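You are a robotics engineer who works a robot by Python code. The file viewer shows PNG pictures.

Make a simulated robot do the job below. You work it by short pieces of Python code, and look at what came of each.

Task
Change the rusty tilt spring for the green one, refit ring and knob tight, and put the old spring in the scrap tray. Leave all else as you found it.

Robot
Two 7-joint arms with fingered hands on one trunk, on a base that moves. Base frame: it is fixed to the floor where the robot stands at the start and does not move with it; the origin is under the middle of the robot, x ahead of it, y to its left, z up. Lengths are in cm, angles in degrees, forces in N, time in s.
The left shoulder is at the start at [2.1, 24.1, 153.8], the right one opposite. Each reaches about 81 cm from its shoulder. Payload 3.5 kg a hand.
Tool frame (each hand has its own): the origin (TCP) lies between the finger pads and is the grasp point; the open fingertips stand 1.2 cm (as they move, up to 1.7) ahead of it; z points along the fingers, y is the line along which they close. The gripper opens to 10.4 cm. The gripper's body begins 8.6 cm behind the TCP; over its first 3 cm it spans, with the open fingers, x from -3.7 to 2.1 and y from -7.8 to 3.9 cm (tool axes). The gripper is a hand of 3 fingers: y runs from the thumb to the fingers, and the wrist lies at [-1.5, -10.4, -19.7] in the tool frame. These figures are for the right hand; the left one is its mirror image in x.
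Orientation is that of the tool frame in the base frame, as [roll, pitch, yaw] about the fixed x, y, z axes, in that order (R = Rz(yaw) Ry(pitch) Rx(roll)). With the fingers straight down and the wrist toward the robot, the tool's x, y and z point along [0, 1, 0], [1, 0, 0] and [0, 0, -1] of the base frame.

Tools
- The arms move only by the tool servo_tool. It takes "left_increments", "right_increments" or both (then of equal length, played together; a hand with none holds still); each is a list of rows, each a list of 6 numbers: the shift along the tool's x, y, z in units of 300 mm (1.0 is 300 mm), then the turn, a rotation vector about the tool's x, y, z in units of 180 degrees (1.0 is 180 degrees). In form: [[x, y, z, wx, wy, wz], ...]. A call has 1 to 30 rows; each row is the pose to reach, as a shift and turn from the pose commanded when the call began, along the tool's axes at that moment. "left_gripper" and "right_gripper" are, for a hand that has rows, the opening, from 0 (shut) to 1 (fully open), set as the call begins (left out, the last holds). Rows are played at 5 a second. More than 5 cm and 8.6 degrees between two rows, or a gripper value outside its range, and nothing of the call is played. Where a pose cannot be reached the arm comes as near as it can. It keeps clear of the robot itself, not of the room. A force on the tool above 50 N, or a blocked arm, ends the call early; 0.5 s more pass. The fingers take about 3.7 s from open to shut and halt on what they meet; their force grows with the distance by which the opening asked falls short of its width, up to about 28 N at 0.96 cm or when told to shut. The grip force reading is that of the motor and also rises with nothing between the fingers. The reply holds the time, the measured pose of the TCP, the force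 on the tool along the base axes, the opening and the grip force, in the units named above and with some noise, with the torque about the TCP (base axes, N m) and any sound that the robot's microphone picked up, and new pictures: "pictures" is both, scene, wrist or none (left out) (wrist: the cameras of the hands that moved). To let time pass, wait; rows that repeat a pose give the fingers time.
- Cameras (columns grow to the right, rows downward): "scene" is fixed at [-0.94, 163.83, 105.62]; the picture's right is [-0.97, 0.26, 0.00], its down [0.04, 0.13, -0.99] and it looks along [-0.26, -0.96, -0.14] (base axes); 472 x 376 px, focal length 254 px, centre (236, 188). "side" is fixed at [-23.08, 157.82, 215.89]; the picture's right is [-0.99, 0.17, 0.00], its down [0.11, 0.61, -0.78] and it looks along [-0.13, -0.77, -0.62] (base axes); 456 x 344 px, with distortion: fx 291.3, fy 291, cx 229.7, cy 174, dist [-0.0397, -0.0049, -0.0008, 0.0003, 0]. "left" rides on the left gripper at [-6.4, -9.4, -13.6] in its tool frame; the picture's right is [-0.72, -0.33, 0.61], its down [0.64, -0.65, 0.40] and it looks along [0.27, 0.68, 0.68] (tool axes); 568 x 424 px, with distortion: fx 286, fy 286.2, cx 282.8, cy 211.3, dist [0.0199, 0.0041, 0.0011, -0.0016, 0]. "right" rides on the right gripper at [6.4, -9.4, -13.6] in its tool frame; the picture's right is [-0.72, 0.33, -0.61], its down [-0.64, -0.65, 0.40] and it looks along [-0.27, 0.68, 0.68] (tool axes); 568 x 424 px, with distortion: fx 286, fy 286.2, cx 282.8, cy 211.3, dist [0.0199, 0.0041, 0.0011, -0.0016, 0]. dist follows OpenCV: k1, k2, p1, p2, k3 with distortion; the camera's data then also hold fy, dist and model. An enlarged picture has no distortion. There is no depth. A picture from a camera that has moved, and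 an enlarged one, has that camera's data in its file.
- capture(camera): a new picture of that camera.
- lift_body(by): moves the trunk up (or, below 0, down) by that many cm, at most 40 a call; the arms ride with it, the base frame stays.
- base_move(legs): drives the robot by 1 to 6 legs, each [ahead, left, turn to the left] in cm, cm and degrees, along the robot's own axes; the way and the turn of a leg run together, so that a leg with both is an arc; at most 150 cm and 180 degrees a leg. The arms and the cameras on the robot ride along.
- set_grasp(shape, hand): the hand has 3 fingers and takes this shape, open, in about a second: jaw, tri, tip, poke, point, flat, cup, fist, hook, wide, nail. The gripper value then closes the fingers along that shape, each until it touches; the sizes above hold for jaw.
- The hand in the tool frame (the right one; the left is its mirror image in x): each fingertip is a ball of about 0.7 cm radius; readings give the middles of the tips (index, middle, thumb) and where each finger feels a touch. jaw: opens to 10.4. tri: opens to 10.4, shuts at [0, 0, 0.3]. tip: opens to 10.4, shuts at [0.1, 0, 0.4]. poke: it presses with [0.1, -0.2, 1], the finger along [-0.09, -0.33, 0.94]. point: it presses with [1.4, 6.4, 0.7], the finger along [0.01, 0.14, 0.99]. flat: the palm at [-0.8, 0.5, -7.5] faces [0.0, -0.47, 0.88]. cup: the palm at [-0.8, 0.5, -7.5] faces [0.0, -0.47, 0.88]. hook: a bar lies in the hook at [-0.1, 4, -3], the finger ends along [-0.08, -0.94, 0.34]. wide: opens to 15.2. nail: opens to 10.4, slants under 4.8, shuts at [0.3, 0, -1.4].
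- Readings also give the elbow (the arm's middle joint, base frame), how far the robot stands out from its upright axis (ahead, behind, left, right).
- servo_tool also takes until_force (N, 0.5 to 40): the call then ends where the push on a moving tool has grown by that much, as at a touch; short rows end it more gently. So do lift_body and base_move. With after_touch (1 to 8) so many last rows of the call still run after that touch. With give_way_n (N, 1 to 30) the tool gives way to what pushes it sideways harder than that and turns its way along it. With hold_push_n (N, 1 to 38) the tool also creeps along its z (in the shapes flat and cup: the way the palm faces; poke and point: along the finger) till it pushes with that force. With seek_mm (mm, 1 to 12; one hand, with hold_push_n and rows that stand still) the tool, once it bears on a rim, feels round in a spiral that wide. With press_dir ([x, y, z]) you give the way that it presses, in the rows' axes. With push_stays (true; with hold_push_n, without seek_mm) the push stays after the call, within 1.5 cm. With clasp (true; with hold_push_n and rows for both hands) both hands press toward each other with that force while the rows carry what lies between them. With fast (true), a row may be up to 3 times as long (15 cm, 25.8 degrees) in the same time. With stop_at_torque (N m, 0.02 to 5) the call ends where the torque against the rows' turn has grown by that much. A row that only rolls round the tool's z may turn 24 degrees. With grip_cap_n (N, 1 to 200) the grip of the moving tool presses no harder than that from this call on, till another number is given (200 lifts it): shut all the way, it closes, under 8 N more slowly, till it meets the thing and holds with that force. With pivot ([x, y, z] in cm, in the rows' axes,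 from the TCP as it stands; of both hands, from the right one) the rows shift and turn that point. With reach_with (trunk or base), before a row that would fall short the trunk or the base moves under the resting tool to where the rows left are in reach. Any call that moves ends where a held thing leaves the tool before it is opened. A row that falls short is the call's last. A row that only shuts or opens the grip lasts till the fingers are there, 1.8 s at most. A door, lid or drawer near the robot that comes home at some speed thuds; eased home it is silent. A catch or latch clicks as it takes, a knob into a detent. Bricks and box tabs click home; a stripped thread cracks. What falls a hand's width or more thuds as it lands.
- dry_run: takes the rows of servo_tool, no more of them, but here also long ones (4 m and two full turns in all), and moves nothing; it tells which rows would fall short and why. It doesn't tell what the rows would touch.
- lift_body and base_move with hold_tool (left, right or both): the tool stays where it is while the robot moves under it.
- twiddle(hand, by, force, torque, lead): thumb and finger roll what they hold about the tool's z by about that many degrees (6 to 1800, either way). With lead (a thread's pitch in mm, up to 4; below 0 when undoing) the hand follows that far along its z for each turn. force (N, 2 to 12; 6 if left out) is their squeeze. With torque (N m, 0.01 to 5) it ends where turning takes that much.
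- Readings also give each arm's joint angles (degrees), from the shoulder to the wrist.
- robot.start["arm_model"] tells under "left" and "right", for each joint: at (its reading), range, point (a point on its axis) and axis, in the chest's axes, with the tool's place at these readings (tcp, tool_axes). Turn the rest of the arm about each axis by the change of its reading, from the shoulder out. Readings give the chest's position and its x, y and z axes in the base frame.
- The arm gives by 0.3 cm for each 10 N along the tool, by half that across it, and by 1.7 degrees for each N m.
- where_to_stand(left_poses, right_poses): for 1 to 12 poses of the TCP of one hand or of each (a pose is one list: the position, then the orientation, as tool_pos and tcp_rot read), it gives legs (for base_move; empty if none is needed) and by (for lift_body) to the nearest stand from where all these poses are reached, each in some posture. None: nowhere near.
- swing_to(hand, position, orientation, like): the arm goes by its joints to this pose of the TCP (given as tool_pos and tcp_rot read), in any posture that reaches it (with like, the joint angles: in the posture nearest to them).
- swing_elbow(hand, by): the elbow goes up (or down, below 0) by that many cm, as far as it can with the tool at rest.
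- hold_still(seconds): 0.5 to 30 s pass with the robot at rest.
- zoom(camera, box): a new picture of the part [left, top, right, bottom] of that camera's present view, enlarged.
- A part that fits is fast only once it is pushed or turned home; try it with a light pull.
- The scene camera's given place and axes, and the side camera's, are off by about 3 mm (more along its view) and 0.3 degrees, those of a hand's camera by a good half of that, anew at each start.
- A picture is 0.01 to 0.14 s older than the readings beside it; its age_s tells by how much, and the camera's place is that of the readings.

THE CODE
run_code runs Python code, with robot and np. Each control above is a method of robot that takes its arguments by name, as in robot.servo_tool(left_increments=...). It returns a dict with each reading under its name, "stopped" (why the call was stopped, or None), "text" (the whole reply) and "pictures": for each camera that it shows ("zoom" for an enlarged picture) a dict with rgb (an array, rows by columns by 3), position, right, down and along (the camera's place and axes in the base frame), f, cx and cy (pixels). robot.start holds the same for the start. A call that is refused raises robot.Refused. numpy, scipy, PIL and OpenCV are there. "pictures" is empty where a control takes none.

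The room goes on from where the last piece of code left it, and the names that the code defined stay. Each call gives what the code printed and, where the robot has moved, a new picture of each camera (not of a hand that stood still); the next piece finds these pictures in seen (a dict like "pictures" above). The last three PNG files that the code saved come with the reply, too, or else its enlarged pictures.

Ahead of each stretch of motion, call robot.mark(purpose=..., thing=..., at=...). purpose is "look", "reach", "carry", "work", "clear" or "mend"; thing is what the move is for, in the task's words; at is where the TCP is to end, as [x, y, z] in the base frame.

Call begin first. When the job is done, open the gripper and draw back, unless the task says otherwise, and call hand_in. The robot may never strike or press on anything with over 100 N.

Request:
begin()

```text
The code runs in /workdir/runs/start0.
time: 0.0
left_tool_pos: [28.02, -4.09, 105.6]
left_tcp_rot: [-179.9, 0.1, 89.9]
left_contact_force: [0.1, 1.0, 0.2]
left_ft_torque: [-0.04, 0.0, 0.0]
left_width: 10.37
left_gripper_force: 0.0
left_shape: jaw
left_fingertips: [[-0.63, 5.76, 0.28], [1.04, 5.92, 0.36], [-0.04, -5.95, 0.13]]
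left_joint angles: [1.0, 0.4, -60.7, 99.4, -31.2, -80.8, 60.8]
left_elbow: [3.83, 21.84, 123.57]
right_tool_pos: [26.35, -35.86, 103.63]
right_tcp_rot: [180.0, 0.0, 90.1]
right_contact_force: [0.9, -0.1, -0.3]
right_ft_torque: [0.0, 0.0, -0.01]
right_width: 10.34
right_gripper_force: 0.1
right_shape: jaw
right_fingertips: [[0.67, 5.76, 0.35], [-1.13, 5.9, 0.44], [-0.01, -5.87, 0.12]]
right_joint angles: [-36.1, 32.1, 5.1, 115.5, 20.8, -41.9, 13.9]
right_elbow: [-10.64, -40.45, 131.61]
trunk travel left (down, up): [-63.2, 12.2]
robot x, y, heading: [0.28, -0.02, -0.1]
stands out: [35.7, 24.0, 30.4, 47.0]
chest position: [0.22, 0.02, 153.77]
chest axes: [[1.0, 0.0, -0.0032], [0.0, 1.0, 0.0], [0.0032, 0.0, 1.0]]
at 0 s; pictures: scene, right, left, side
```

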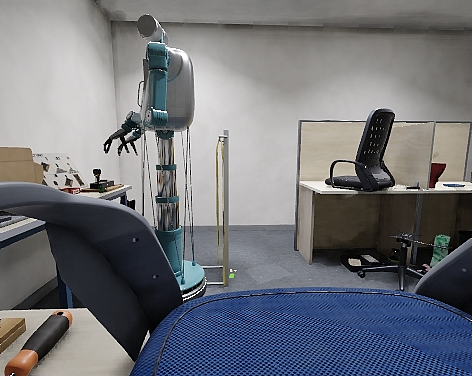

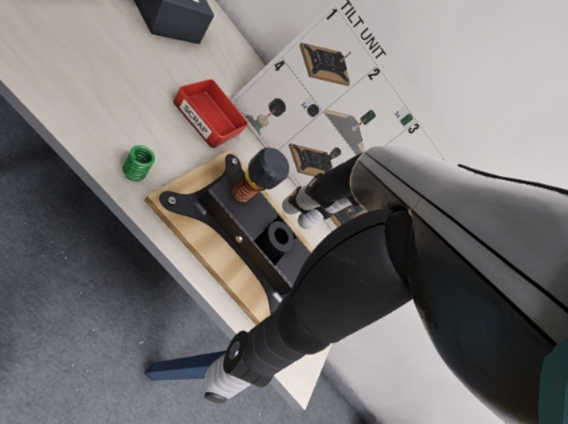

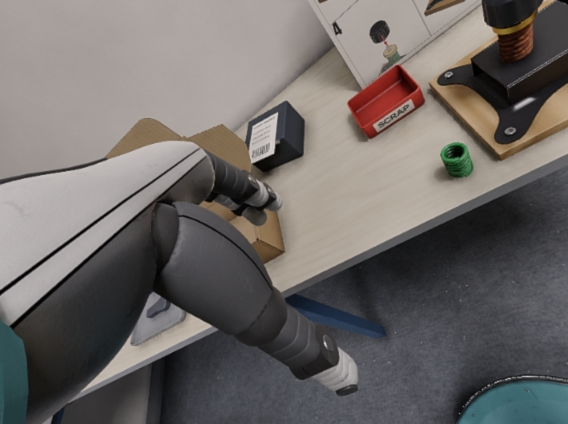

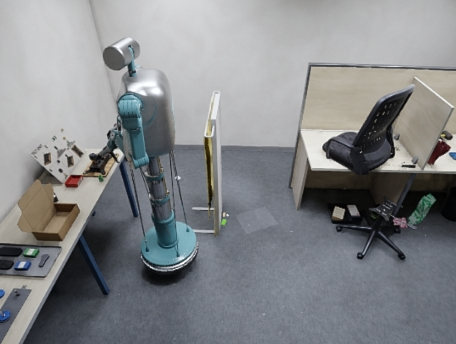

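```python
from PIL import Image
import json
def save(p,name,scale=1):
    im=Image.fromarray(p['rgb'] if isinstance(p,dict) else p)
    if scale!=1: im=im.resize((int(im.width*scale),int(im.height*scale)),Image.LANCZOS)
    im.save(name)
print(robot.start.keys())
for k,p in robot.start['pictures'].items():
    print(k,{a:b for a,b in p.items() if a!='rgb'})
print(robot.start['arm_model'])
z1=robot.zoom(camera='right',box=[230,0,450,170]); 
z2=robot.zoom(camera='right',box=[200,130,320,220])
z3=robot.zoom(camera='left',box=[420,0,568,111])
for i,z in enumerate([z1,z2,z3]):
    print(z['text']); print(z['pictures']['zoom']['rgb'].shape)
    save(z['pictures']['zoom'],f'z{i}.png')
```

```text
dict_keys(['stopped', 'text', 'time', 'left_tool_pos', 'left_tcp_rot', 'left_contact_force', 'left_ft_torque', 'left_width', 'left_gripper_force', 'left_shape', 'left_fingertips', 'left_joint angles', 'left_elbow', 'right_tool_pos', 'right_tcp_rot', 'right_contact_force', 'right_ft_torque', 'right_width', 'right_gripper_force', 'right_shape', 'right_fingertips', 'right_joint angles', 'right_elbow', 'trunk travel left (down, up)', 'robot x, y, heading', 'stands out', 'chest position', 'chest axes', 'pictures', 'arm_model'])
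scene {'position': array([ -0.94, 163.83, 105.62]), 'right': array([-0.9658,  0.2594,  0.    ]), 'down': array([ 0.0357,  0.1327, -0.9905]), 'along': array([-0.257 , -0.9566, -0.1374]), 'f': 254.4, 'cx': 236.0, 'cy': 188.0, 'age_s': 0.107}
right {'position': array([ 16.83, -29.41, 117.35]), 'right': array([ 0.3272, -0.7181,  0.6143]), 'down': array([-0.652 , -0.6421, -0.4032]), 'along': array([ 0.6839, -0.2686, -0.6783]), 'f': 286.0, 'cx': 282.8, 'cy': 211.3, 'fy': 286.2, 'dist': array([ 0.0199,  0.0041,  0.0011, -0.0016,  0.    ]), 'model': 'radial', 'age_s': 0.035}
left {'position': array([ 18.8 , -10.52, 119.2 ]), 'right': array([-0.3266, -0.7188, -0.6138]), 'down': array([-0.6525,  0.6412, -0.4039]), 'along': array([ 0.6839,  0.2685, -0.6784]), 'f': 286.0, 'cx': 282.8, 'cy': 211.3, 'fy': 286.2, 'dist': array([ 0.0199,  0.0041,  0.0011, -0.0016,  0.    ]), 'model': 'radial', 'age_s': 0.046}
side {'position': array([-23.08, 157.82, 215.89]), 'right': array([-0.9855,  0.1695,  0.    ]), 'down': array([ 0.1051,  0.6111, -0.7846]), 'along': array([-0.133 , -0.7732, -0.62  ]), 'f': 291.3, 'cx': 229.7, 'cy': 174.0, 'fy': 291.0, 'dist': array([-0.0397, -0.0049, -0.0008,  0.0003,  0.    ]), 'model': 'radial', 'age_s': 0.085}
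{'left': {'at': [1.02, 0.44, -60.68, 99.36, -31.19, -80.84, 60.76], 'range': [[-66.0, 170.0], [-23.0, 147.0], [-147.0, 147.0], [2.0, 144.0], [-164.0, 164.0], [-115.0, 115.0], [-172.0, 172.0]], 'point': [[2.0, 17.35, 0.0], [2.0, 24.05, 0.0], [2.16, 24.12, -9.05], [3.94, 21.78, -30.15], [8.5, 13.72, -31.51], [17.6, -2.59, -28.4], [20.92, -2.59, -32.78]], 'axis': [[0.0, -1.0, 0.0], [0.9998, 0.0, 0.0179], [-0.0179, -0.0076, 0.9998], [-0.8717, -0.4897, -0.0193], [-0.4804, 0.8615, -0.1646], [-0.6953, -0.4885, -0.5273], [-0.6043, 0.0001, 0.7968]], 'slides': [False, False, False, False, False, False, False], 'tcp': [28.1, -4.1, -48.09], 'tool_axes': [[0.0002, 1.0, 0.0], [1.0, -0.0002, 0.0031], [0.0031, 0.0, -1.0]]}, 'right': {'at': [-36.09, 32.12, 5.06, 115.45, 20.79, -41.9, 13.89], 'range': [[-66.0, 170.0], [-23.0, 147.0], [-147.0, 147.0], [2.0, 144.0], [-164.0, 164.0], [-115.0, 115.0], [-172.0, 172.0]], 'point': [[2.0, -17.35, 0.0], [2.0, -24.05, 0.0], [-2.51, -28.86, -6.19], [-10.65, -40.3, -22.22], [-2.31, -40.34, -26.47], [15.98, -37.29, -30.28], [19.3, -37.29, -34.66]], 'axis': [[0.0, -1.0, 0.0], [-0.8081, 0.0, 0.589], [-0.4989, -0.5317, -0.6844], [0.2407, -0.8436, 0.48], [0.9662, 0.1611, -0.2014], [0.1921, -0.9705, 0.1457], [0.6043, 0.0, -0.7968]], 'slides': [False, False, False, False, False, False, False], 'tcp': [26.48, -35.78, -49.97], 'tool_axes': [[-0.0009, 1.0, -0.0006], [1.0, 0.0009, 0.0031], [0.0031, -0.0006, -1.0]]}}
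2.51 times; it has an f, cx and cy of its own
(421, 568, 3)
4.69 times; it has an f, cx and cy of its own
(421, 568, 3)
3.83 times; it has an f, cx and cy of its own
(421, 568, 3)
at 0 s; pictures: z0.png, z1.png, z2.png
```

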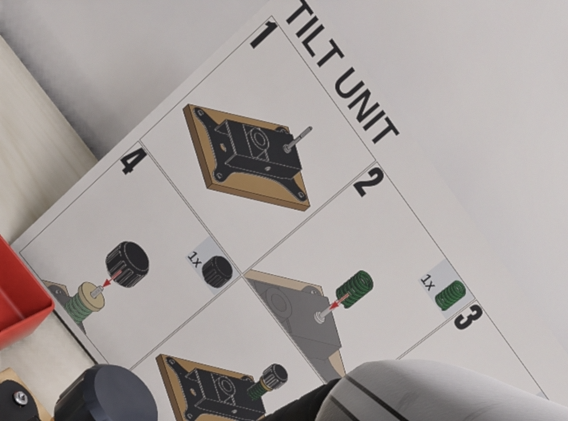

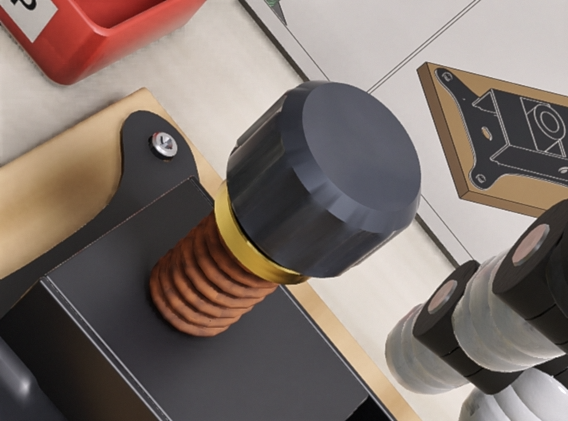

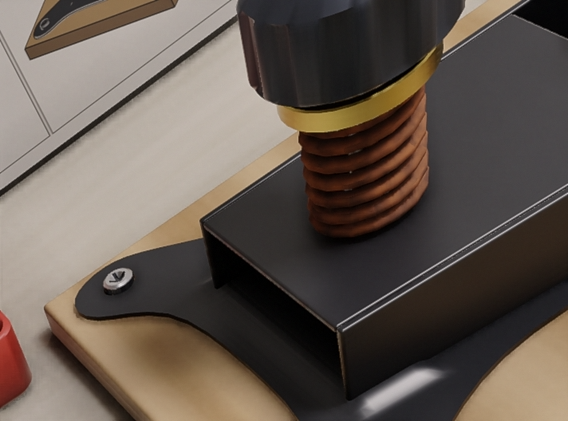

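```python
import cv2
from scipy.spatial.transform import Rotation as Rot
def ray(p,u,v):
    fx=p['f'];fy=p.get('fy',fx)
    if 'dist' in p and p['dist'] is not None:
        K=np.array([[fx,0,p['cx']],[0,fy,p['cy']],[0,0,1.]])
        x,y=cv2.undistortPoints(np.array([[[u,v]]],float),K,np.array(p['dist'],float))[0,0]
    else:
        x=(u-p['cx'])/fx;y=(v-p['cy'])/fy
    d=np.array(p['right'])*x+np.array(p['down'])*y+np.array(p['along'])
    return np.array(p['position'],float),d/np.linalg.norm(d)
def tri(*obs):
    A=np.zeros((3,3));b=np.zeros(3);rs=[]
    for p,u,v in obs:
        o,d=ray(p,u,v);M=np.eye(3)-np.outer(d,d);A+=M;b+=M@o;rs.append((o,M))
    X=np.linalg.solve(A,b)
    return X.round(2),[round(float(np.linalg.norm(M@(X-o))),2) for o,M in rs]
def onz(p,u,v,z):
    o,d=ray(p,u,v);return (o+d*(z-o[2])/d[2]).round(2)
def proj(p,X):
    X=np.atleast_2d(np.array(X,float))-np.array(p['position'])
    c=np.stack([X@np.array(p['right']),X@np.array(p['down']),X@np.array(p['along'])],1)
    fx=p['f'];fy=p.get('fy',fx)
    K=np.array([[fx,0,p['cx']],[0,fy,p['cy']],[0,0,1.]])
    d=np.array(p['dist'],float) if p.get('dist') is not None else np.zeros(5)
    return cv2.projectPoints(c,np.zeros(3),np.zeros(3),K,d)[0][:,0]
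def Z(cam,box): return robot.zoom(camera=cam,box=box)['pictures']['zoom']
S=robot.start['pictures']
zR1=z2['pictures']['zoom'];zL1=z3['pictures']['zoom']
print({a:b for a,b in zR1.items() if a!='rgb'})
zRg=Z('right',[95,128,190,199]); zLg=Z('left',[410,125,505,196])
zS=Z('scene',[55,150,135,214])
save(zRg,'a.png',1.5);save(zLg,'b.png',1.5);save(zS,'c.png',2)
```

```text
{'position': array([ 16.83, -29.41, 117.35]), 'right': array([ 0.3272, -0.7181,  0.6143]), 'down': array([-0.652 , -0.6421, -0.4032]), 'along': array([ 0.6839, -0.2686, -0.6783]), 'f': 1340.5, 'cx': 390.1, 'cy': 380.3, 'age_s': 0.035}
at 0 s; pictures: a.png, b.png, c.png
```

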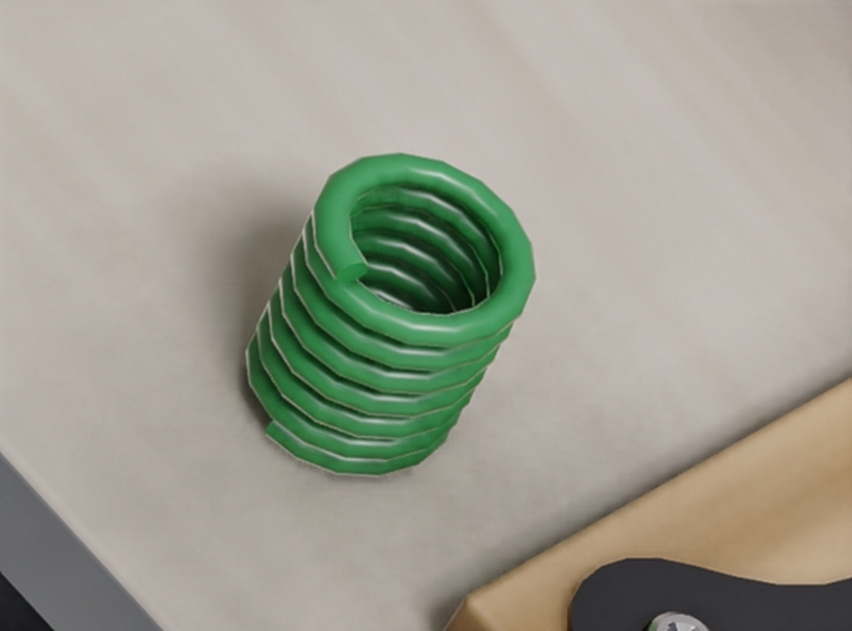

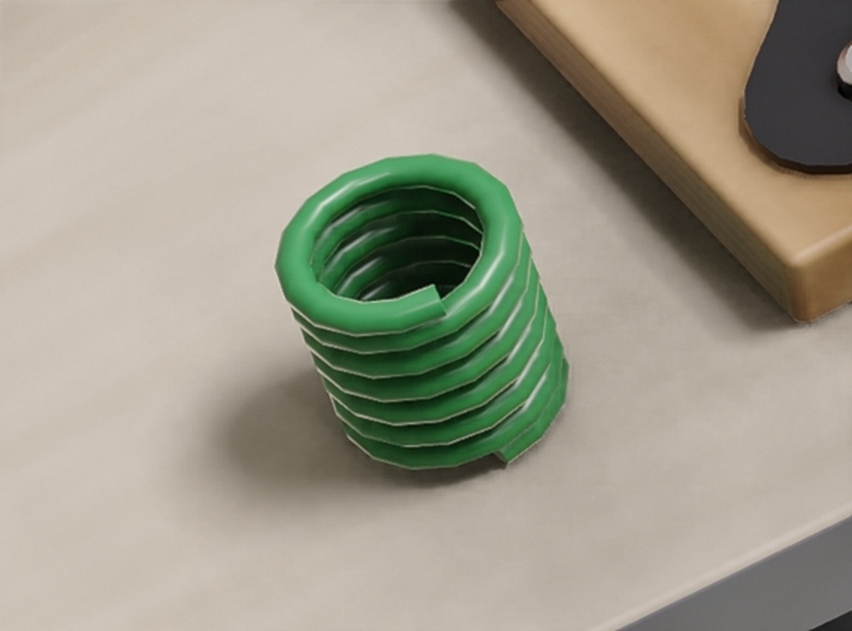

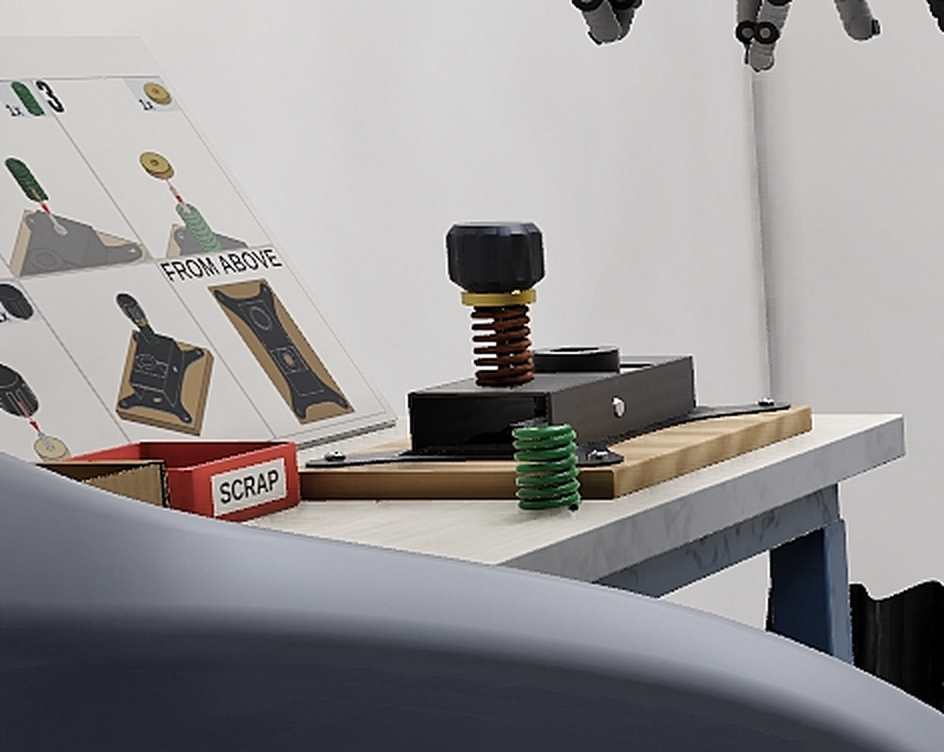

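```python
print('green top',tri((zRg,423/1.5,247/1.5),(zLg,399/1.5,243/1.5)), tri((zRg,423/1.5,247/1.5),(zLg,399/1.5,243/1.5),(zS,543/2,429/2)))
print('green wire end',tri((zRg,350/1.5,272/1.5),(zLg,440/1.5,301/1.5)))
print('green wire end bottom',tri((zRg,268/1.5,432/1.5),(zLg,503/1.5,461/1.5)))
print('board corner',tri((zRg,467/1.5,598/1.5),(zLg,795/1.5,262/1.5)),tri((zRg,467/1.5,598/1.5),(zLg,795/1.5,262/1.5),(zS,613/2,470/2)))
print('screw',tri((zR1,164,145),(zL1,118,278)),tri((zR1,164,145),(zL1,118,278),(zS,335/2,456/2)))
print('box corner near',tri((zR1,44,277),(zL1,340,329)),tri((zR1,44,277),(zL1,340,329),(zS,551/2,394/2)))
print('box corner far',tri((zR1,194,177),(zL1,202,220)),tri((zR1,194,177),(zL1,202,220),(zS,409/2,394/2)))
print('knob top',tri((zR1,358,146),(zS,494/2,226/2)))
zS2=Z('scene',[30,145,110,209]); zD=Z('side',[25,120,125,195]); zS3=Z('scene',[85,164,115,198])
save(zS2,'a.png',2);save(zD,'b.png',2);save(zS3,'c.png',2)
print(zS['f'],zS3['f'])
```

```text
green top (array([ 42.15, -21.51,  82.75]), [0.24, 0.24]) (array([ 42.04, -21.48,  83.16]), [0.39, 0.12, 0.28])
green wire end (array([ 40.93, -21.17,  82.81]), [0.23, 0.23])
green wire end bottom (array([ 40.85, -21.19,  78.09]), [0.25, 0.25])
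board corner (array([ 39.65, -25.26,  79.81]), [0.24, 0.24]) (array([ 39.48, -25.2 ,  80.26]), [0.34, 0.19, 0.15])
screw (array([ 55.97, -31.26,  80.2 ]), [0.22, 0.22]) (array([ 55.52, -31.11,  80.8 ]), [0.35, 0.16, 0.21])
box corner near (array([ 44.23, -30.85,  83.66]), [0.19, 0.19]) (array([ 43.83, -30.69,  84.23]), [0.26, 0.23, 0.08])
box corner far (array([ 52.22, -32.61,  83.53]), [0.17, 0.17]) (array([ 51.73, -32.41,  84.18]), [0.32, 0.15, 0.22])
knob top (array([ 47.  , -34.67,  93.9 ]), [0.25, 0.25])
1494.5 2813.1
at 0 s; pictures: a.png, b.png, c.png
```

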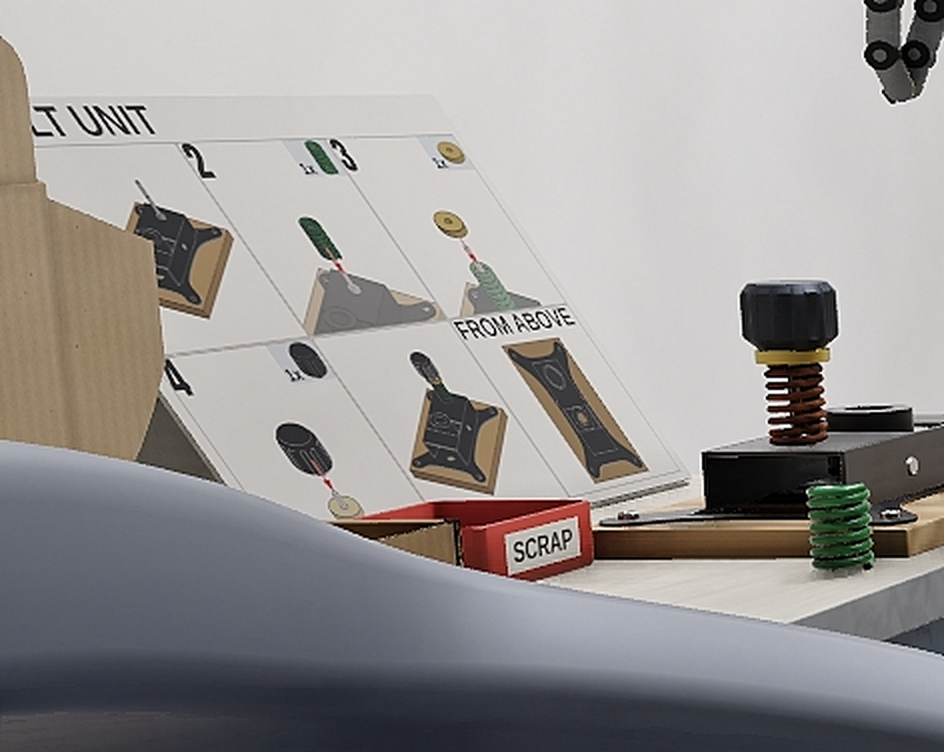

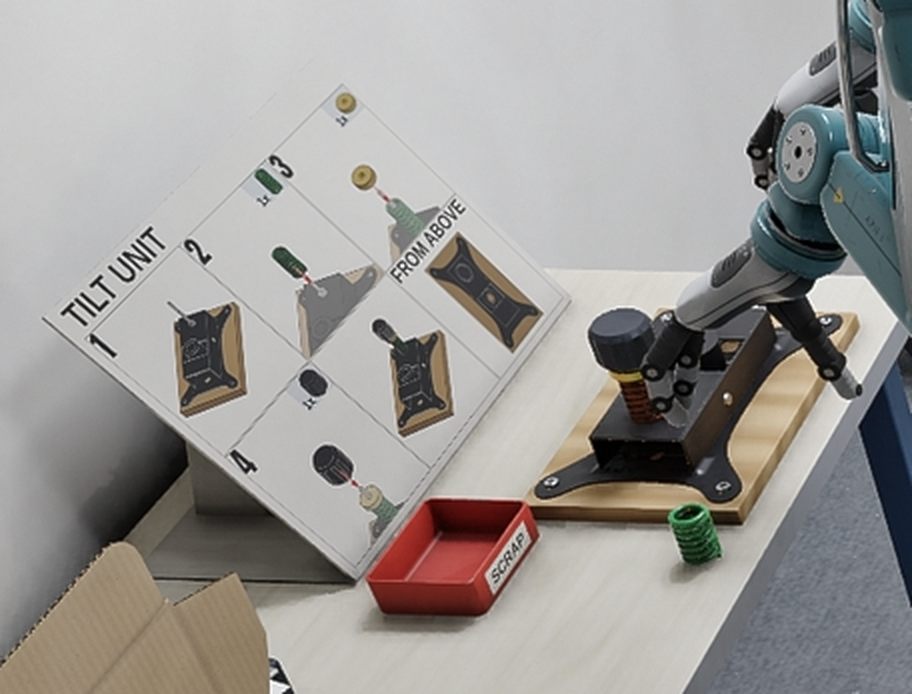

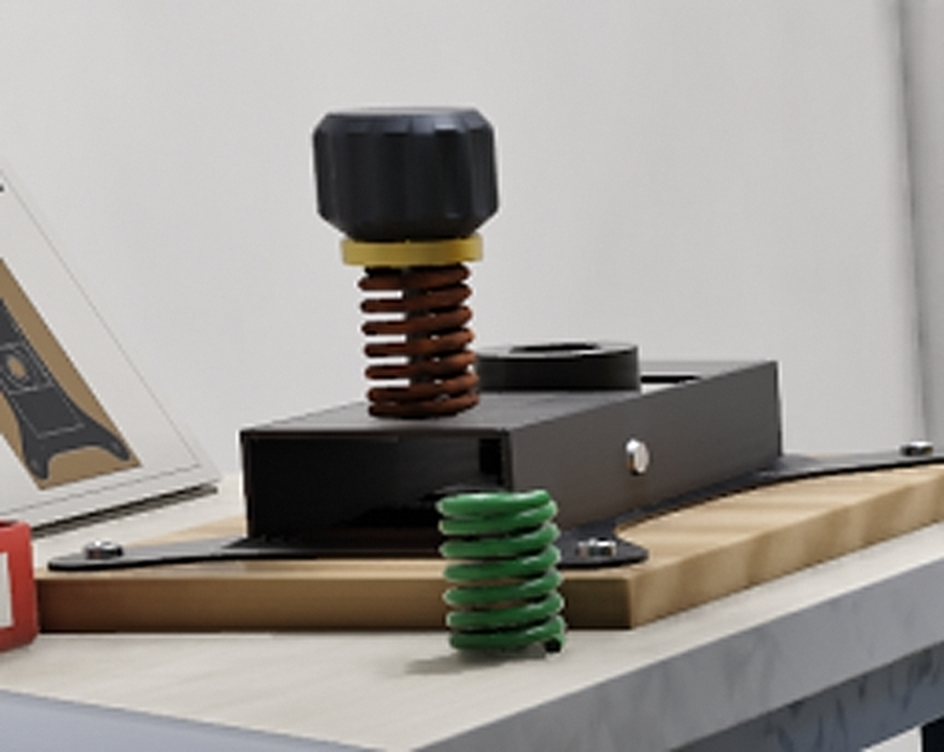

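```python
zF=Z('side',[110,170,260,283]); save(zF,'a.png',2)
zI=Z('scene',[60,153,80,177]); save(zI,'b.png',2)
zT=Z('left',[335,55,455,145]); save(zT,'c.png',1.5)
print(robot.where_to_stand(right_poses=[[47,-34.7,92,180,0,90],[47,-34.7,92,180,0,30],[47,-34.7,92,180,0,170],[42,-21.5,81,180,0,90],[56,-21,86,180,0,90]]))
print(robot.where_to_stand(right_poses=[[47,-34.7,92,180,0,90],[47,-34.7,92,180,0,50],[47,-34.7,92,180,0,170]],left_poses=[[47,-34.7,87,180,0,60],[42,-21.5,81,180,0,60],[56,-21,86,180,0,60]]))
```

```text
{'stopped': None, 'text': 'legs: [[7.5, 0.0, 0.0]]\nby: -20.0', 'legs': [[7.5, 0.0, 0.0]], 'by': -20.0, 'pictures': {}}
{'stopped': None, 'text': 'legs: [[0.0, -15.0, 0.0]]\nby: -50.0', 'legs': [[0.0, -15.0, 0.0]], 'by': -50.0, 'pictures': {}}
at 0 s; pictures: scene, side, a.png, b.png, c.png
```

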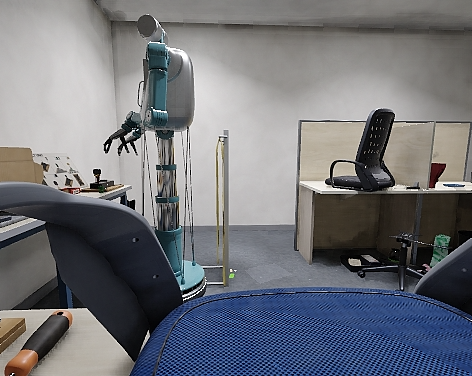

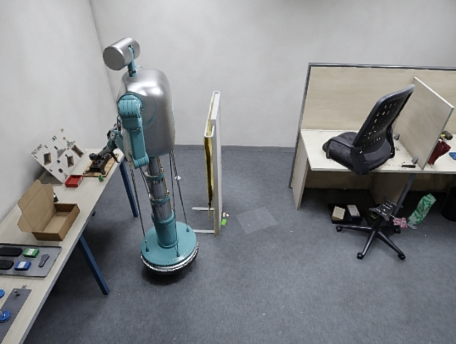

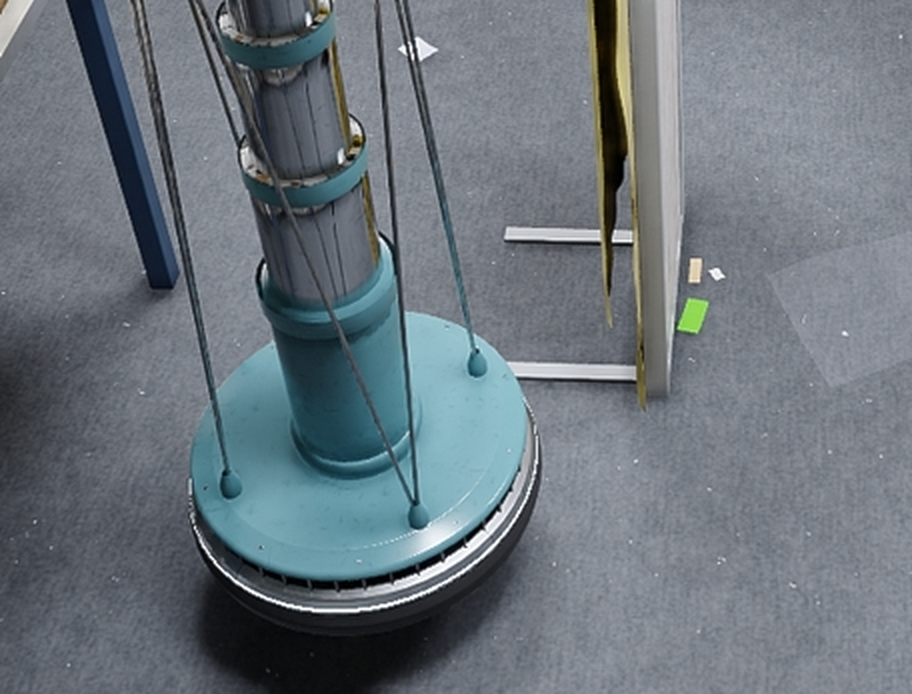

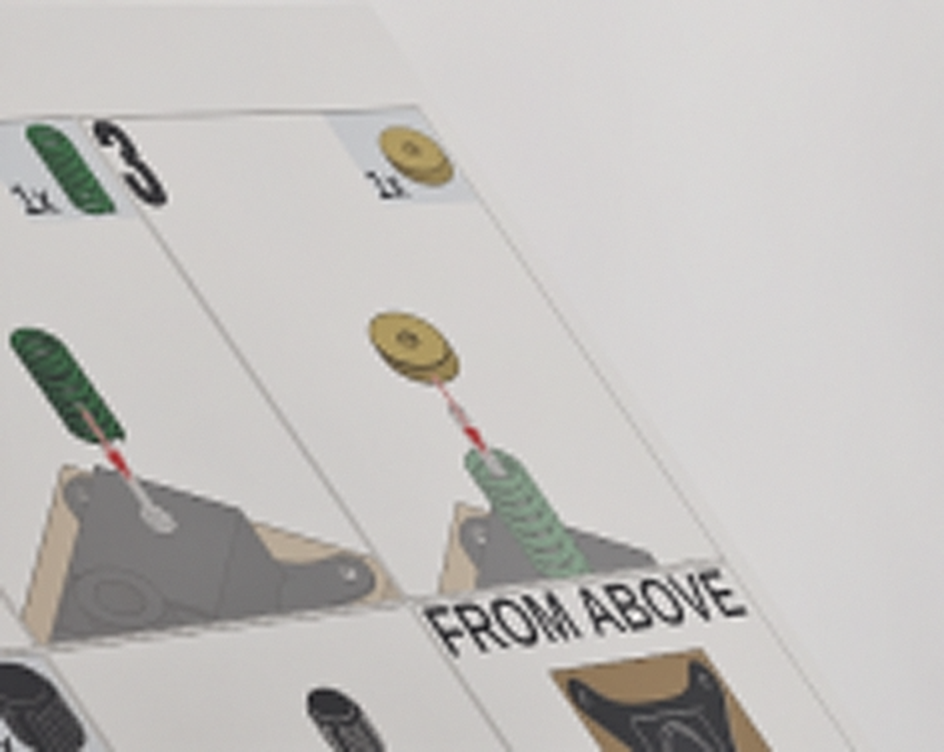

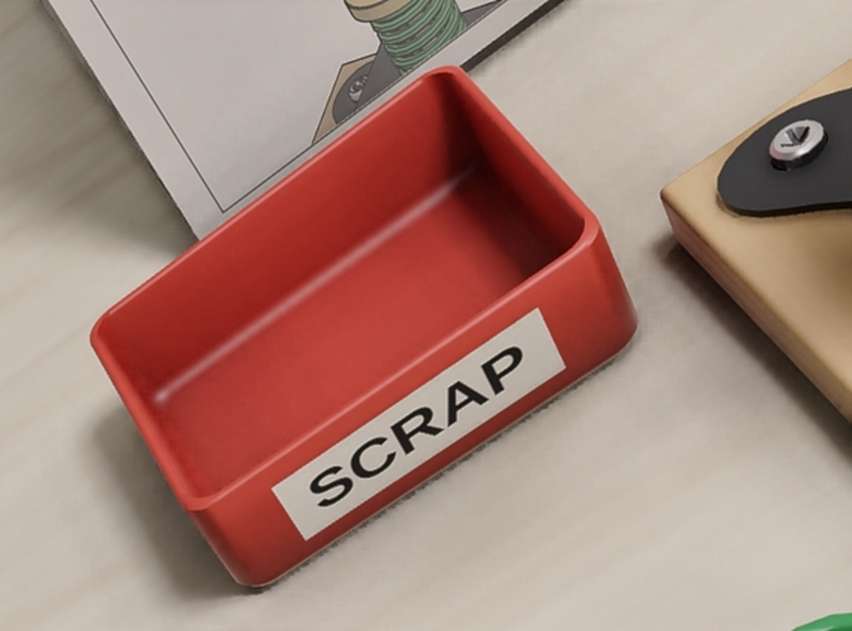

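```python
print('foot1',onz(zF,505/2,369/2,2),onz(zF,640/2,371/2,2),'foot2',onz(zF,505/2,232/2,2),onz(zF,635/2,235/2,2),'leg',onz(zF,163/2,287/2,0))
print('leg2',onz(S['side'],105,293,0))
print('tray', tri((zT,592/1.5,222/1.5),(zD,530/2,502/2)),tri((zT,195/1.5,505/1.5),(zD,479/2,584/2)),tri((zT,93/1.5,330/1.5),(zD,367/2,580/2)),tri((zT,447/1.5,68/1.5),(zD,428/2,499/2)))
print('tray bottom',tri((zT,252/1.5,587/1.5),(zD,484/2,614/2)))
print('sheet TL',tri((S['right'],333,-8),(zD,43/2,317/2)),'BL',tri((zD,360/2,582/2),(S['left'],366,93)),'TR',tri((zD,315/2,60/2),(zS2,431/2,94/2)),'BR',tri((zD,572/2,300/2),(zS2,689/2,478/2)))
print('table edge',onz(S['left'],300,285,78.3),onz(S['left'],560,160,78.3),onz(S['right'],306,406,78.3))
print('black box',onz(S['left'],303,155,78.3),onz(S['left'],264,172,78.3))
AM=robot.start['arm_model']
def fk(hand,q):
    m=AM[hand];T=np.eye(4)
    pts=[]
    for i in range(7):
        a=np.array(m['axis'][i]);p=np.array(m['point'][i])
        pts.append(T[:3,:3]@p+T[:3,3])
        R=Rot.from_rotvec(a/np.linalg.norm(a)*np.radians(q[i]-m['at'][i])).as_matrix()
        A=np.eye(4);A[:3,:3]=R;A[:3,3]=p-R@p;T=T@A
    return T[:3,:3]@np.array(m['tcp'])+T[:3,3],T[:3,:3]@np.array(m['tool_axes']).T,pts
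from scipy.optimize import least_squares
def RM(rpy): return Rot.from_euler('xyz',rpy,degrees=True).as_matrix()
def wrist(hand,pos,rpy):
    return np.array(pos)+RM(rpy)@np.array([-1.5 if hand=='right' else 1.5,-10.4,-19.7])
for bx,by,dz in [(0,0,-20),(8,0,-20),(10,-22,-20),(10,-22,-15)]:
    for hand,sy in [('right',-24.05),('left',24.05)]:
        sh=np.array([2.2+bx,sy+by,153.8+dz])
        print(bx,by,dz,hand,[(yaw,round(np.linalg.norm(wrist(hand,[47,-34.7,92 if hand=='right' else 88],[180,0,yaw])-sh))) for yaw in range(0,241,30)])
```

```text
foot1 [-19.26 -28.84   2.  ] [-40.24 -24.81   2.  ] foot2 [-21.4  -59.32   2.  ] [-43.31 -54.82   2.  ] leg [ 35.99 -58.09   0.  ]
leg2 [54.38 22.57  0.  ]
tray (array([ 56.94, -26.92,  81.87]), [0.06, 0.06]) (array([ 58.75, -16.51,  81.86]), [0.18, 0.18]) (array([ 67.6 , -18.38,  81.68]), [0.17, 0.17]) (array([ 65.44, -28.8 ,  81.61]), [0.21, 0.21])
tray bottom (array([ 59.2 , -16.61,  78.31]), [0.18, 0.18])
sheet TL (array([ 84.88, -24.83, 103.93]), [1.28, 1.28]) BL (array([ 70.48, -22.88,  77.99]), [0.29, 0.29]) TR (array([ 75.4 , -64.17, 105.51]), [0.53, 0.53]) BR (array([ 61.06, -62.11,  79.5 ]), [0.27, 0.27])
table edge [43.6   8.96 78.3 ] [ 35.55 -28.7   78.3 ] [ 28.64 -62.33  78.3 ]
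black box [69.05 -4.69 78.3 ] [74.6   5.46 78.3 ]
0 0 -20 right [(0, 49), (30, 44), (60, 42), (90, 43), (120, 46), (150, 51), (180, 55), (210, 59), (240, 61)]
0 0 -20 left [(0, 72), (30, 69), (60, 69), (90, 72), (120, 76), (150, 81), (180, 86), (210, 88), (240, 88)]
8 0 -20 right [(0, 42), (30, 38), (60, 36), (90, 37), (120, 40), (150, 45), (180, 49), (210, 52), (240, 54)]
8 0 -20 left [(0, 67), (30, 65), (60, 65), (90, 68), (120, 73), (150, 78), (180, 82), (210, 84), (240, 83)]
10 -22 -20 right [(0, 46), (30, 41), (60, 37), (90, 34), (120, 35), (150, 38), (180, 43), (210, 47), (240, 50)]
10 -22 -20 left [(0, 52), (30, 49), (60, 48), (90, 50), (120, 54), (150, 59), (180, 63), (210, 66), (240, 66)]
10 -22 -15 right [(0, 48), (30, 44), (60, 40), (90, 38), (120, 38), (150, 41), (180, 45), (210, 49), (240, 53)]
10 -22 -15 left [(0, 55), (30, 51), (60, 51), (90, 53), (120, 57), (150, 62), (180, 66), (210, 68), (240, 68)]
at 0 s; pictures: none, as the robot has not moved
```

```python
def ik(hand,pos,rpy,base,dz,q0):
    Rb=RM([0,0,base[2]]);c=np.array([base[0],base[1],153.77+dz])
    p=Rb.T@(np.array(pos)-c);R=Rb.T@RM(rpy)
    rg=np.array(AM[hand]['range'],float)
    q0=np.clip(q0,rg[:,0]+2.1,rg[:,1]-2.1)
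    def f(q):
        a,B,pts=fk(hand,q)
        return np.r_[a-p,Rot.from_matrix(B@R.T).as_rotvec()*30,(q-q0)*0.002]
    r=least_squares(f,q0,bounds=(rg[:,0]+2,rg[:,1]-2))
    a,B,pts=fk(hand,r.x)
    return r.x,np.linalg.norm(r.fun[:6]),Rb@pts[3]+c
for base,dz in [((11,-19,-12),-16)]:
    for yaws in (range(90,271,20),range(90,-51,-20)):
        q=np.array(AM['right']['at'])
        for yaw in yaws:
            q,e,el=ik('right',[47,-34.7,92],[180,0,yaw],base,dz,q)
            print(yaw,q.round(),round(e,2),el.round())
    q=np.array(AM['left']['at'])
    for P in [[47,-34.7,97],[47,-34.7,87],[48,-16,79],[62,-22.6,82],[42,-21.5,81]]:
        for yaw in (0,50,80):
            q,e,el=ik('left',P,[180,0,yaw],base,dz,q);print(P,yaw,q.round(),round(e,2),el.round())
```

```text
90 [ -3.  -1. -24. 107.  -9. -68.  12.] 0.0 [  9. -42. 108.]
110 [  2.   8. -26. 106.  12. -67.  -4.] 0.0 [ 11. -47. 108.]
130 [  8.  15. -28. 101.  31. -67. -23.] 0.0 [ 13. -51. 109.]
150 [ 15.  17. -30.  94.  47. -71. -44.] 0.0 [ 16. -52. 110.]
170 [ 23.  16. -33.  85.  58. -78. -64.] 0.0 [ 20. -53. 112.]
190 [ 30.  14. -37.  74.  65. -87. -83.] 0.0 [ 23. -52. 113.]
210 [  37.   10.  -42.   63.   67.  -95. -100.] 0.0 [ 27. -50. 115.]
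230 [  44.    5.  -48.   52.   67. -102. -118.] 0.0 [ 30. -48. 117.]
250 [  49.   -0.  -55.   42.   64. -106. -136.] 0.0 [ 32. -45. 119.]
270 [  52.   -5.  -63.   38.   61. -109. -153.] 0.0 [ 33. -43. 120.]
90 [ -3.  -1. -24. 107.  -9. -68.  12.] 0.0 [  9. -42. 108.]
70 [ -5. -10. -23. 104. -29. -70.  29.] 0.0 [  9. -37. 108.]
50 [ -5. -18. -22.  99. -45. -75.  47.] 0.0 [ 10. -33. 109.]
30 [  0. -21. -23.  91. -54. -85.  68.] 0.0 [ 13. -32. 110.]
10 [  8. -21. -25.  81. -53. -99.  89.] 0.0 [ 17. -33. 111.]
-10 [  17.  -21.  -26.   70.  -45. -111.  110.] 0.0 [ 21. -33. 112.]
-30 [  28.  -21.  -23.   53.  -32. -113.  133.] 2.09 [ 25. -35. 114.]
-50 [  44.  -21.  -29.   29.   -6. -113.  160.] 1.9 [ 31. -35. 120.]
[47, -34.7, 97] 0 [ 31.   2. -49.  85.  42. -71. -29.] 0.0 [ 34.  -0. 113.]
[47, -34.7, 97] 50 [ 14.  -8. -45.  95.  -7. -75.  18.] 0.0 [ 26.  -4. 110.]
[47, -34.7, 97] 80 [ 11. -17. -46.  89. -31. -83.  46.] 0.0 [ 23.  -8. 110.]
[47, -34.7, 87] 0 [ 23.  -6. -39.  65.  37. -60. -48.] 0.0 [ 30.  -4. 111.]
[47, -34.7, 87] 50 [  3. -20. -26.  77. -17. -52.   1.] 0.0 [ 20.  -8. 110.]
[47, -34.7, 87] 80 [  6. -21. -37.  70. -40. -62.  50.] 0.0 [ 21.  -9. 111.]
[48, -16, 79] 0 [  9.   9. -20.  69.  49. -62. -77.] 0.0 [ 26.   6. 109.]
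[48, -16, 79] 50 [ -8. -15.   4.  84.  11. -45. -43.] 0.0 [ 15.  -3. 108.]
[48, -16, 79] 80 [-11. -21.   1.  84. -24. -36.   5.] 0.0 [ 13.  -6. 110.]
[62, -22.6, 82] 0 [ 48.  -9.  25.  11.  16. -54. -99.] 1.76 [ 41.  -4. 120.]
[62, -22.6, 82] 50 [ 25. -21.  20.  50.  -2. -41. -45.] 0.0 [ 30.  -9. 113.]
[62, -22.6, 82] 80 [ 21. -21.   6.  51. -34. -37.  18.] 0.0 [ 28.  -9. 112.]
[42, -21.5, 81] 0 [  0.   3. -22.  82.  37. -64. -67.] 0.0 [ 21.   4. 108.]
[42, -21.5, 81] 50 [-18. -21.  -5.  92.  -1. -43. -36.] 0.0 [ 10.  -5. 110.]
[42, -21.5, 81] 80 [-20. -21. -14.  89. -40. -40.  24.] 0.0 [  9.  -6. 111.]
at 0 s; pictures: none, as the robot has not moved
```

```python
ST=dict(robot.start)
def upd(r,show=None):
    for k,v in r.items():
        if k not in('pictures',): ST[k]=v
    if show=='all': print(r['text'])
    elif show:
        h=show
        print('t',r.get('time'),'stopped',r.get('stopped'),'|',*[f"{k}={r.get(h+'_'+k)}" for k in('tool_pos','tcp_rot','contact_force','ft_torque','width','gripper_force')])
        skip=('tool_pos','tcp_rot','contact_force:','ft_torque','_width','gripper_force','_shape','joint angles','_elbow','trunk travel','robot x','stands out','chest','time:')
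        for l in r['text'].split('\n'):
            if not any(s in l for s in skip) and not l.startswith('left' if h=='right' else 'right'): print('   ',l)
    return r
robot.mark(purpose='reach',thing='knob',at=[47,-34.7,99])
r=upd(robot.base_move(legs=[[14.7,-18.5,-12]]),'all')
```

```text
time: 2.9
left_tool_pos: [38.85, -29.88, 105.5]
left_tcp_rot: [-180.0, -0.1, 77.7]
left_contact_force: [-0.6, -0.5, -0.2]
left_ft_torque: [0.03, -0.04, 0.02]
left_width: 10.37
left_gripper_force: 0.1
left_shape: jaw
left_fingertips: [[-0.63, 5.76, 0.28], [1.04, 5.92, 0.36], [-0.04, -5.95, 0.13]]
left_joint angles: [8.1, 3.8, -68.2, 99.3, -25.6, -84.8, 68.2]
left_elbow: [24.46, 1.51, 124.21]
right_tool_pos: [30.51, -60.51, 103.68]
right_tcp_rot: [180.0, 0.0, 77.9]
right_contact_force: [0.2, -0.5, -1.3]
right_ft_torque: [-0.01, 0.0, 0.02]
right_width: 10.34
right_gripper_force: 0.0
right_shape: jaw
right_fingertips: [[0.67, 5.76, 0.35], [-1.13, 5.9, 0.44], [-0.01, -5.87, 0.12]]
right_joint angles: [-36.1, 32.1, 5.0, 115.4, 20.8, -41.9, 13.9]
right_elbow: [-6.56, -57.0, 131.59]
trunk travel left (down, up): [-63.2, 12.2]
robot x, y, heading: [12.52, -19.66, -12.1]
stands out: [35.7, 24.0, 30.4, 47.1]
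chest position: [12.33, -20.03, 153.76]
chest axes: [[0.9771, -0.2128, -0.0038], [0.2128, 0.9771, 0.0008], [0.0035, -0.0016, 1.0]]
at 3 s; pictures: scene, right, left, side
```

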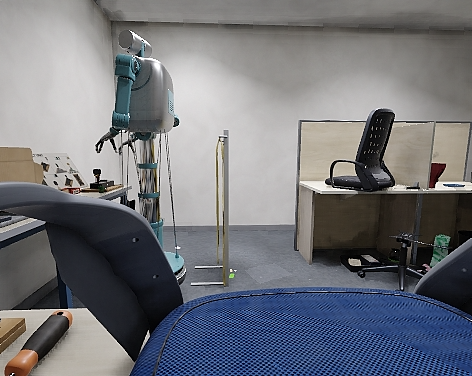

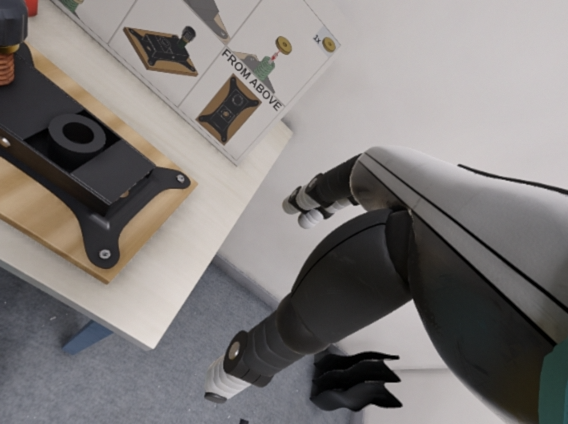

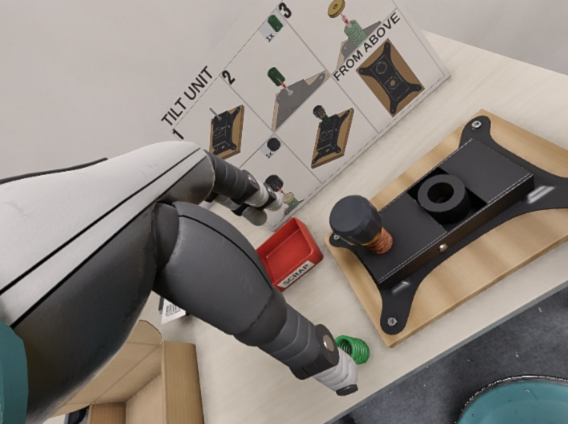

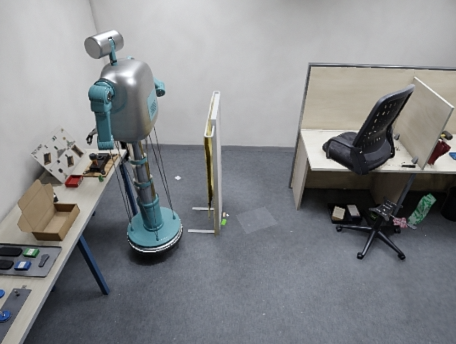

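```python
S1=dict(seen)
zL2=Z('left',[315,185,415,260]); save(zL2,'a.png',1.5)
zI2=Z('left',[310,0,390,60]); save(zI2,'b.png',1.5)
zI3=Z('right',[250,25,345,96]); save(zI3,'c.png',1.5)
zL2b=Z('left',[320,220,480,350]); zL2c=Z('left',[420,100,568,215]); zR2a=Z('right',[0,0,130,97]); zR2b=Z('right',[40,150,220,290])
```

```text
at 3 s; pictures: a.png, b.png, c.png
```

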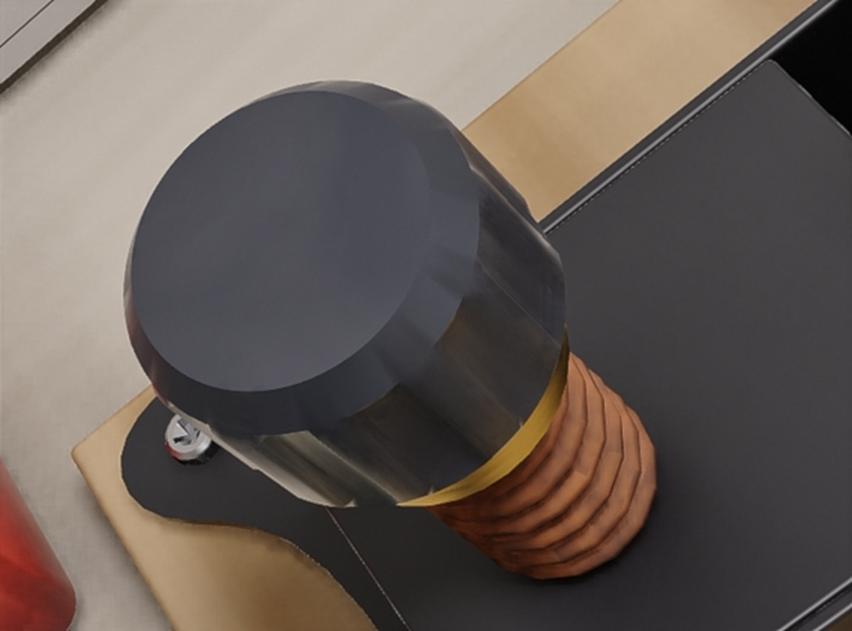

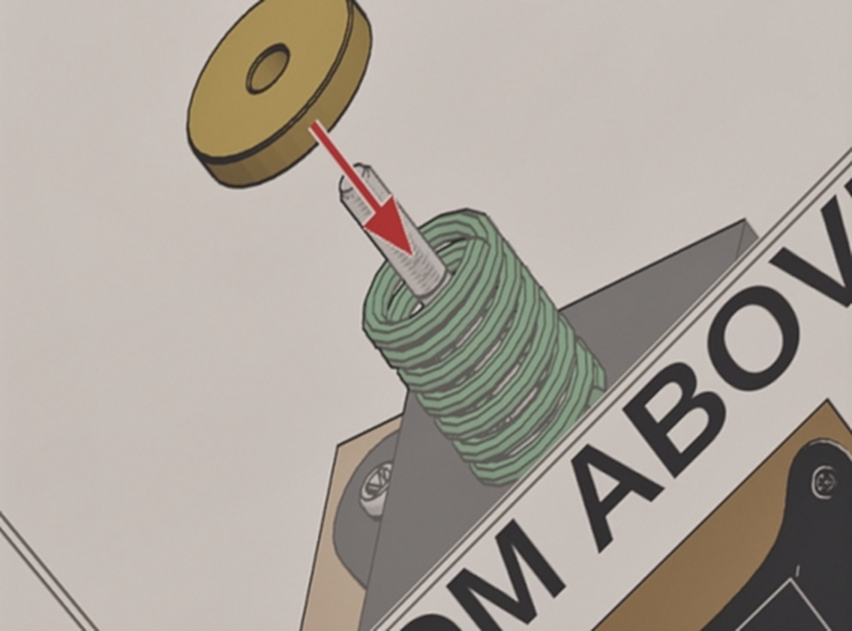

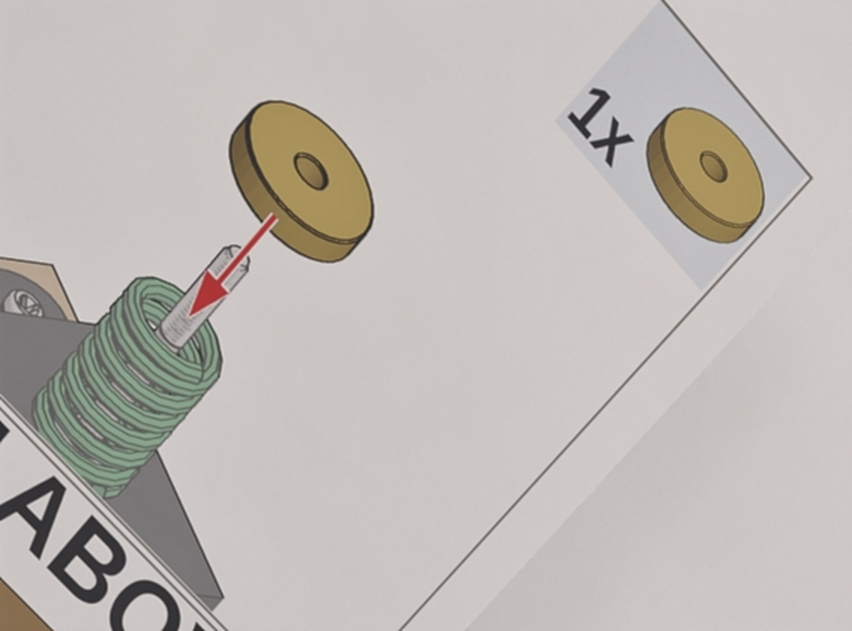

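```python
save(zL2b,'a.png',1.5);save(zL2c,'b.png',1.5);save(zR2b,'c.png',1.5)
```

```text
at 3 s; pictures: a.png, b.png, c.png
```

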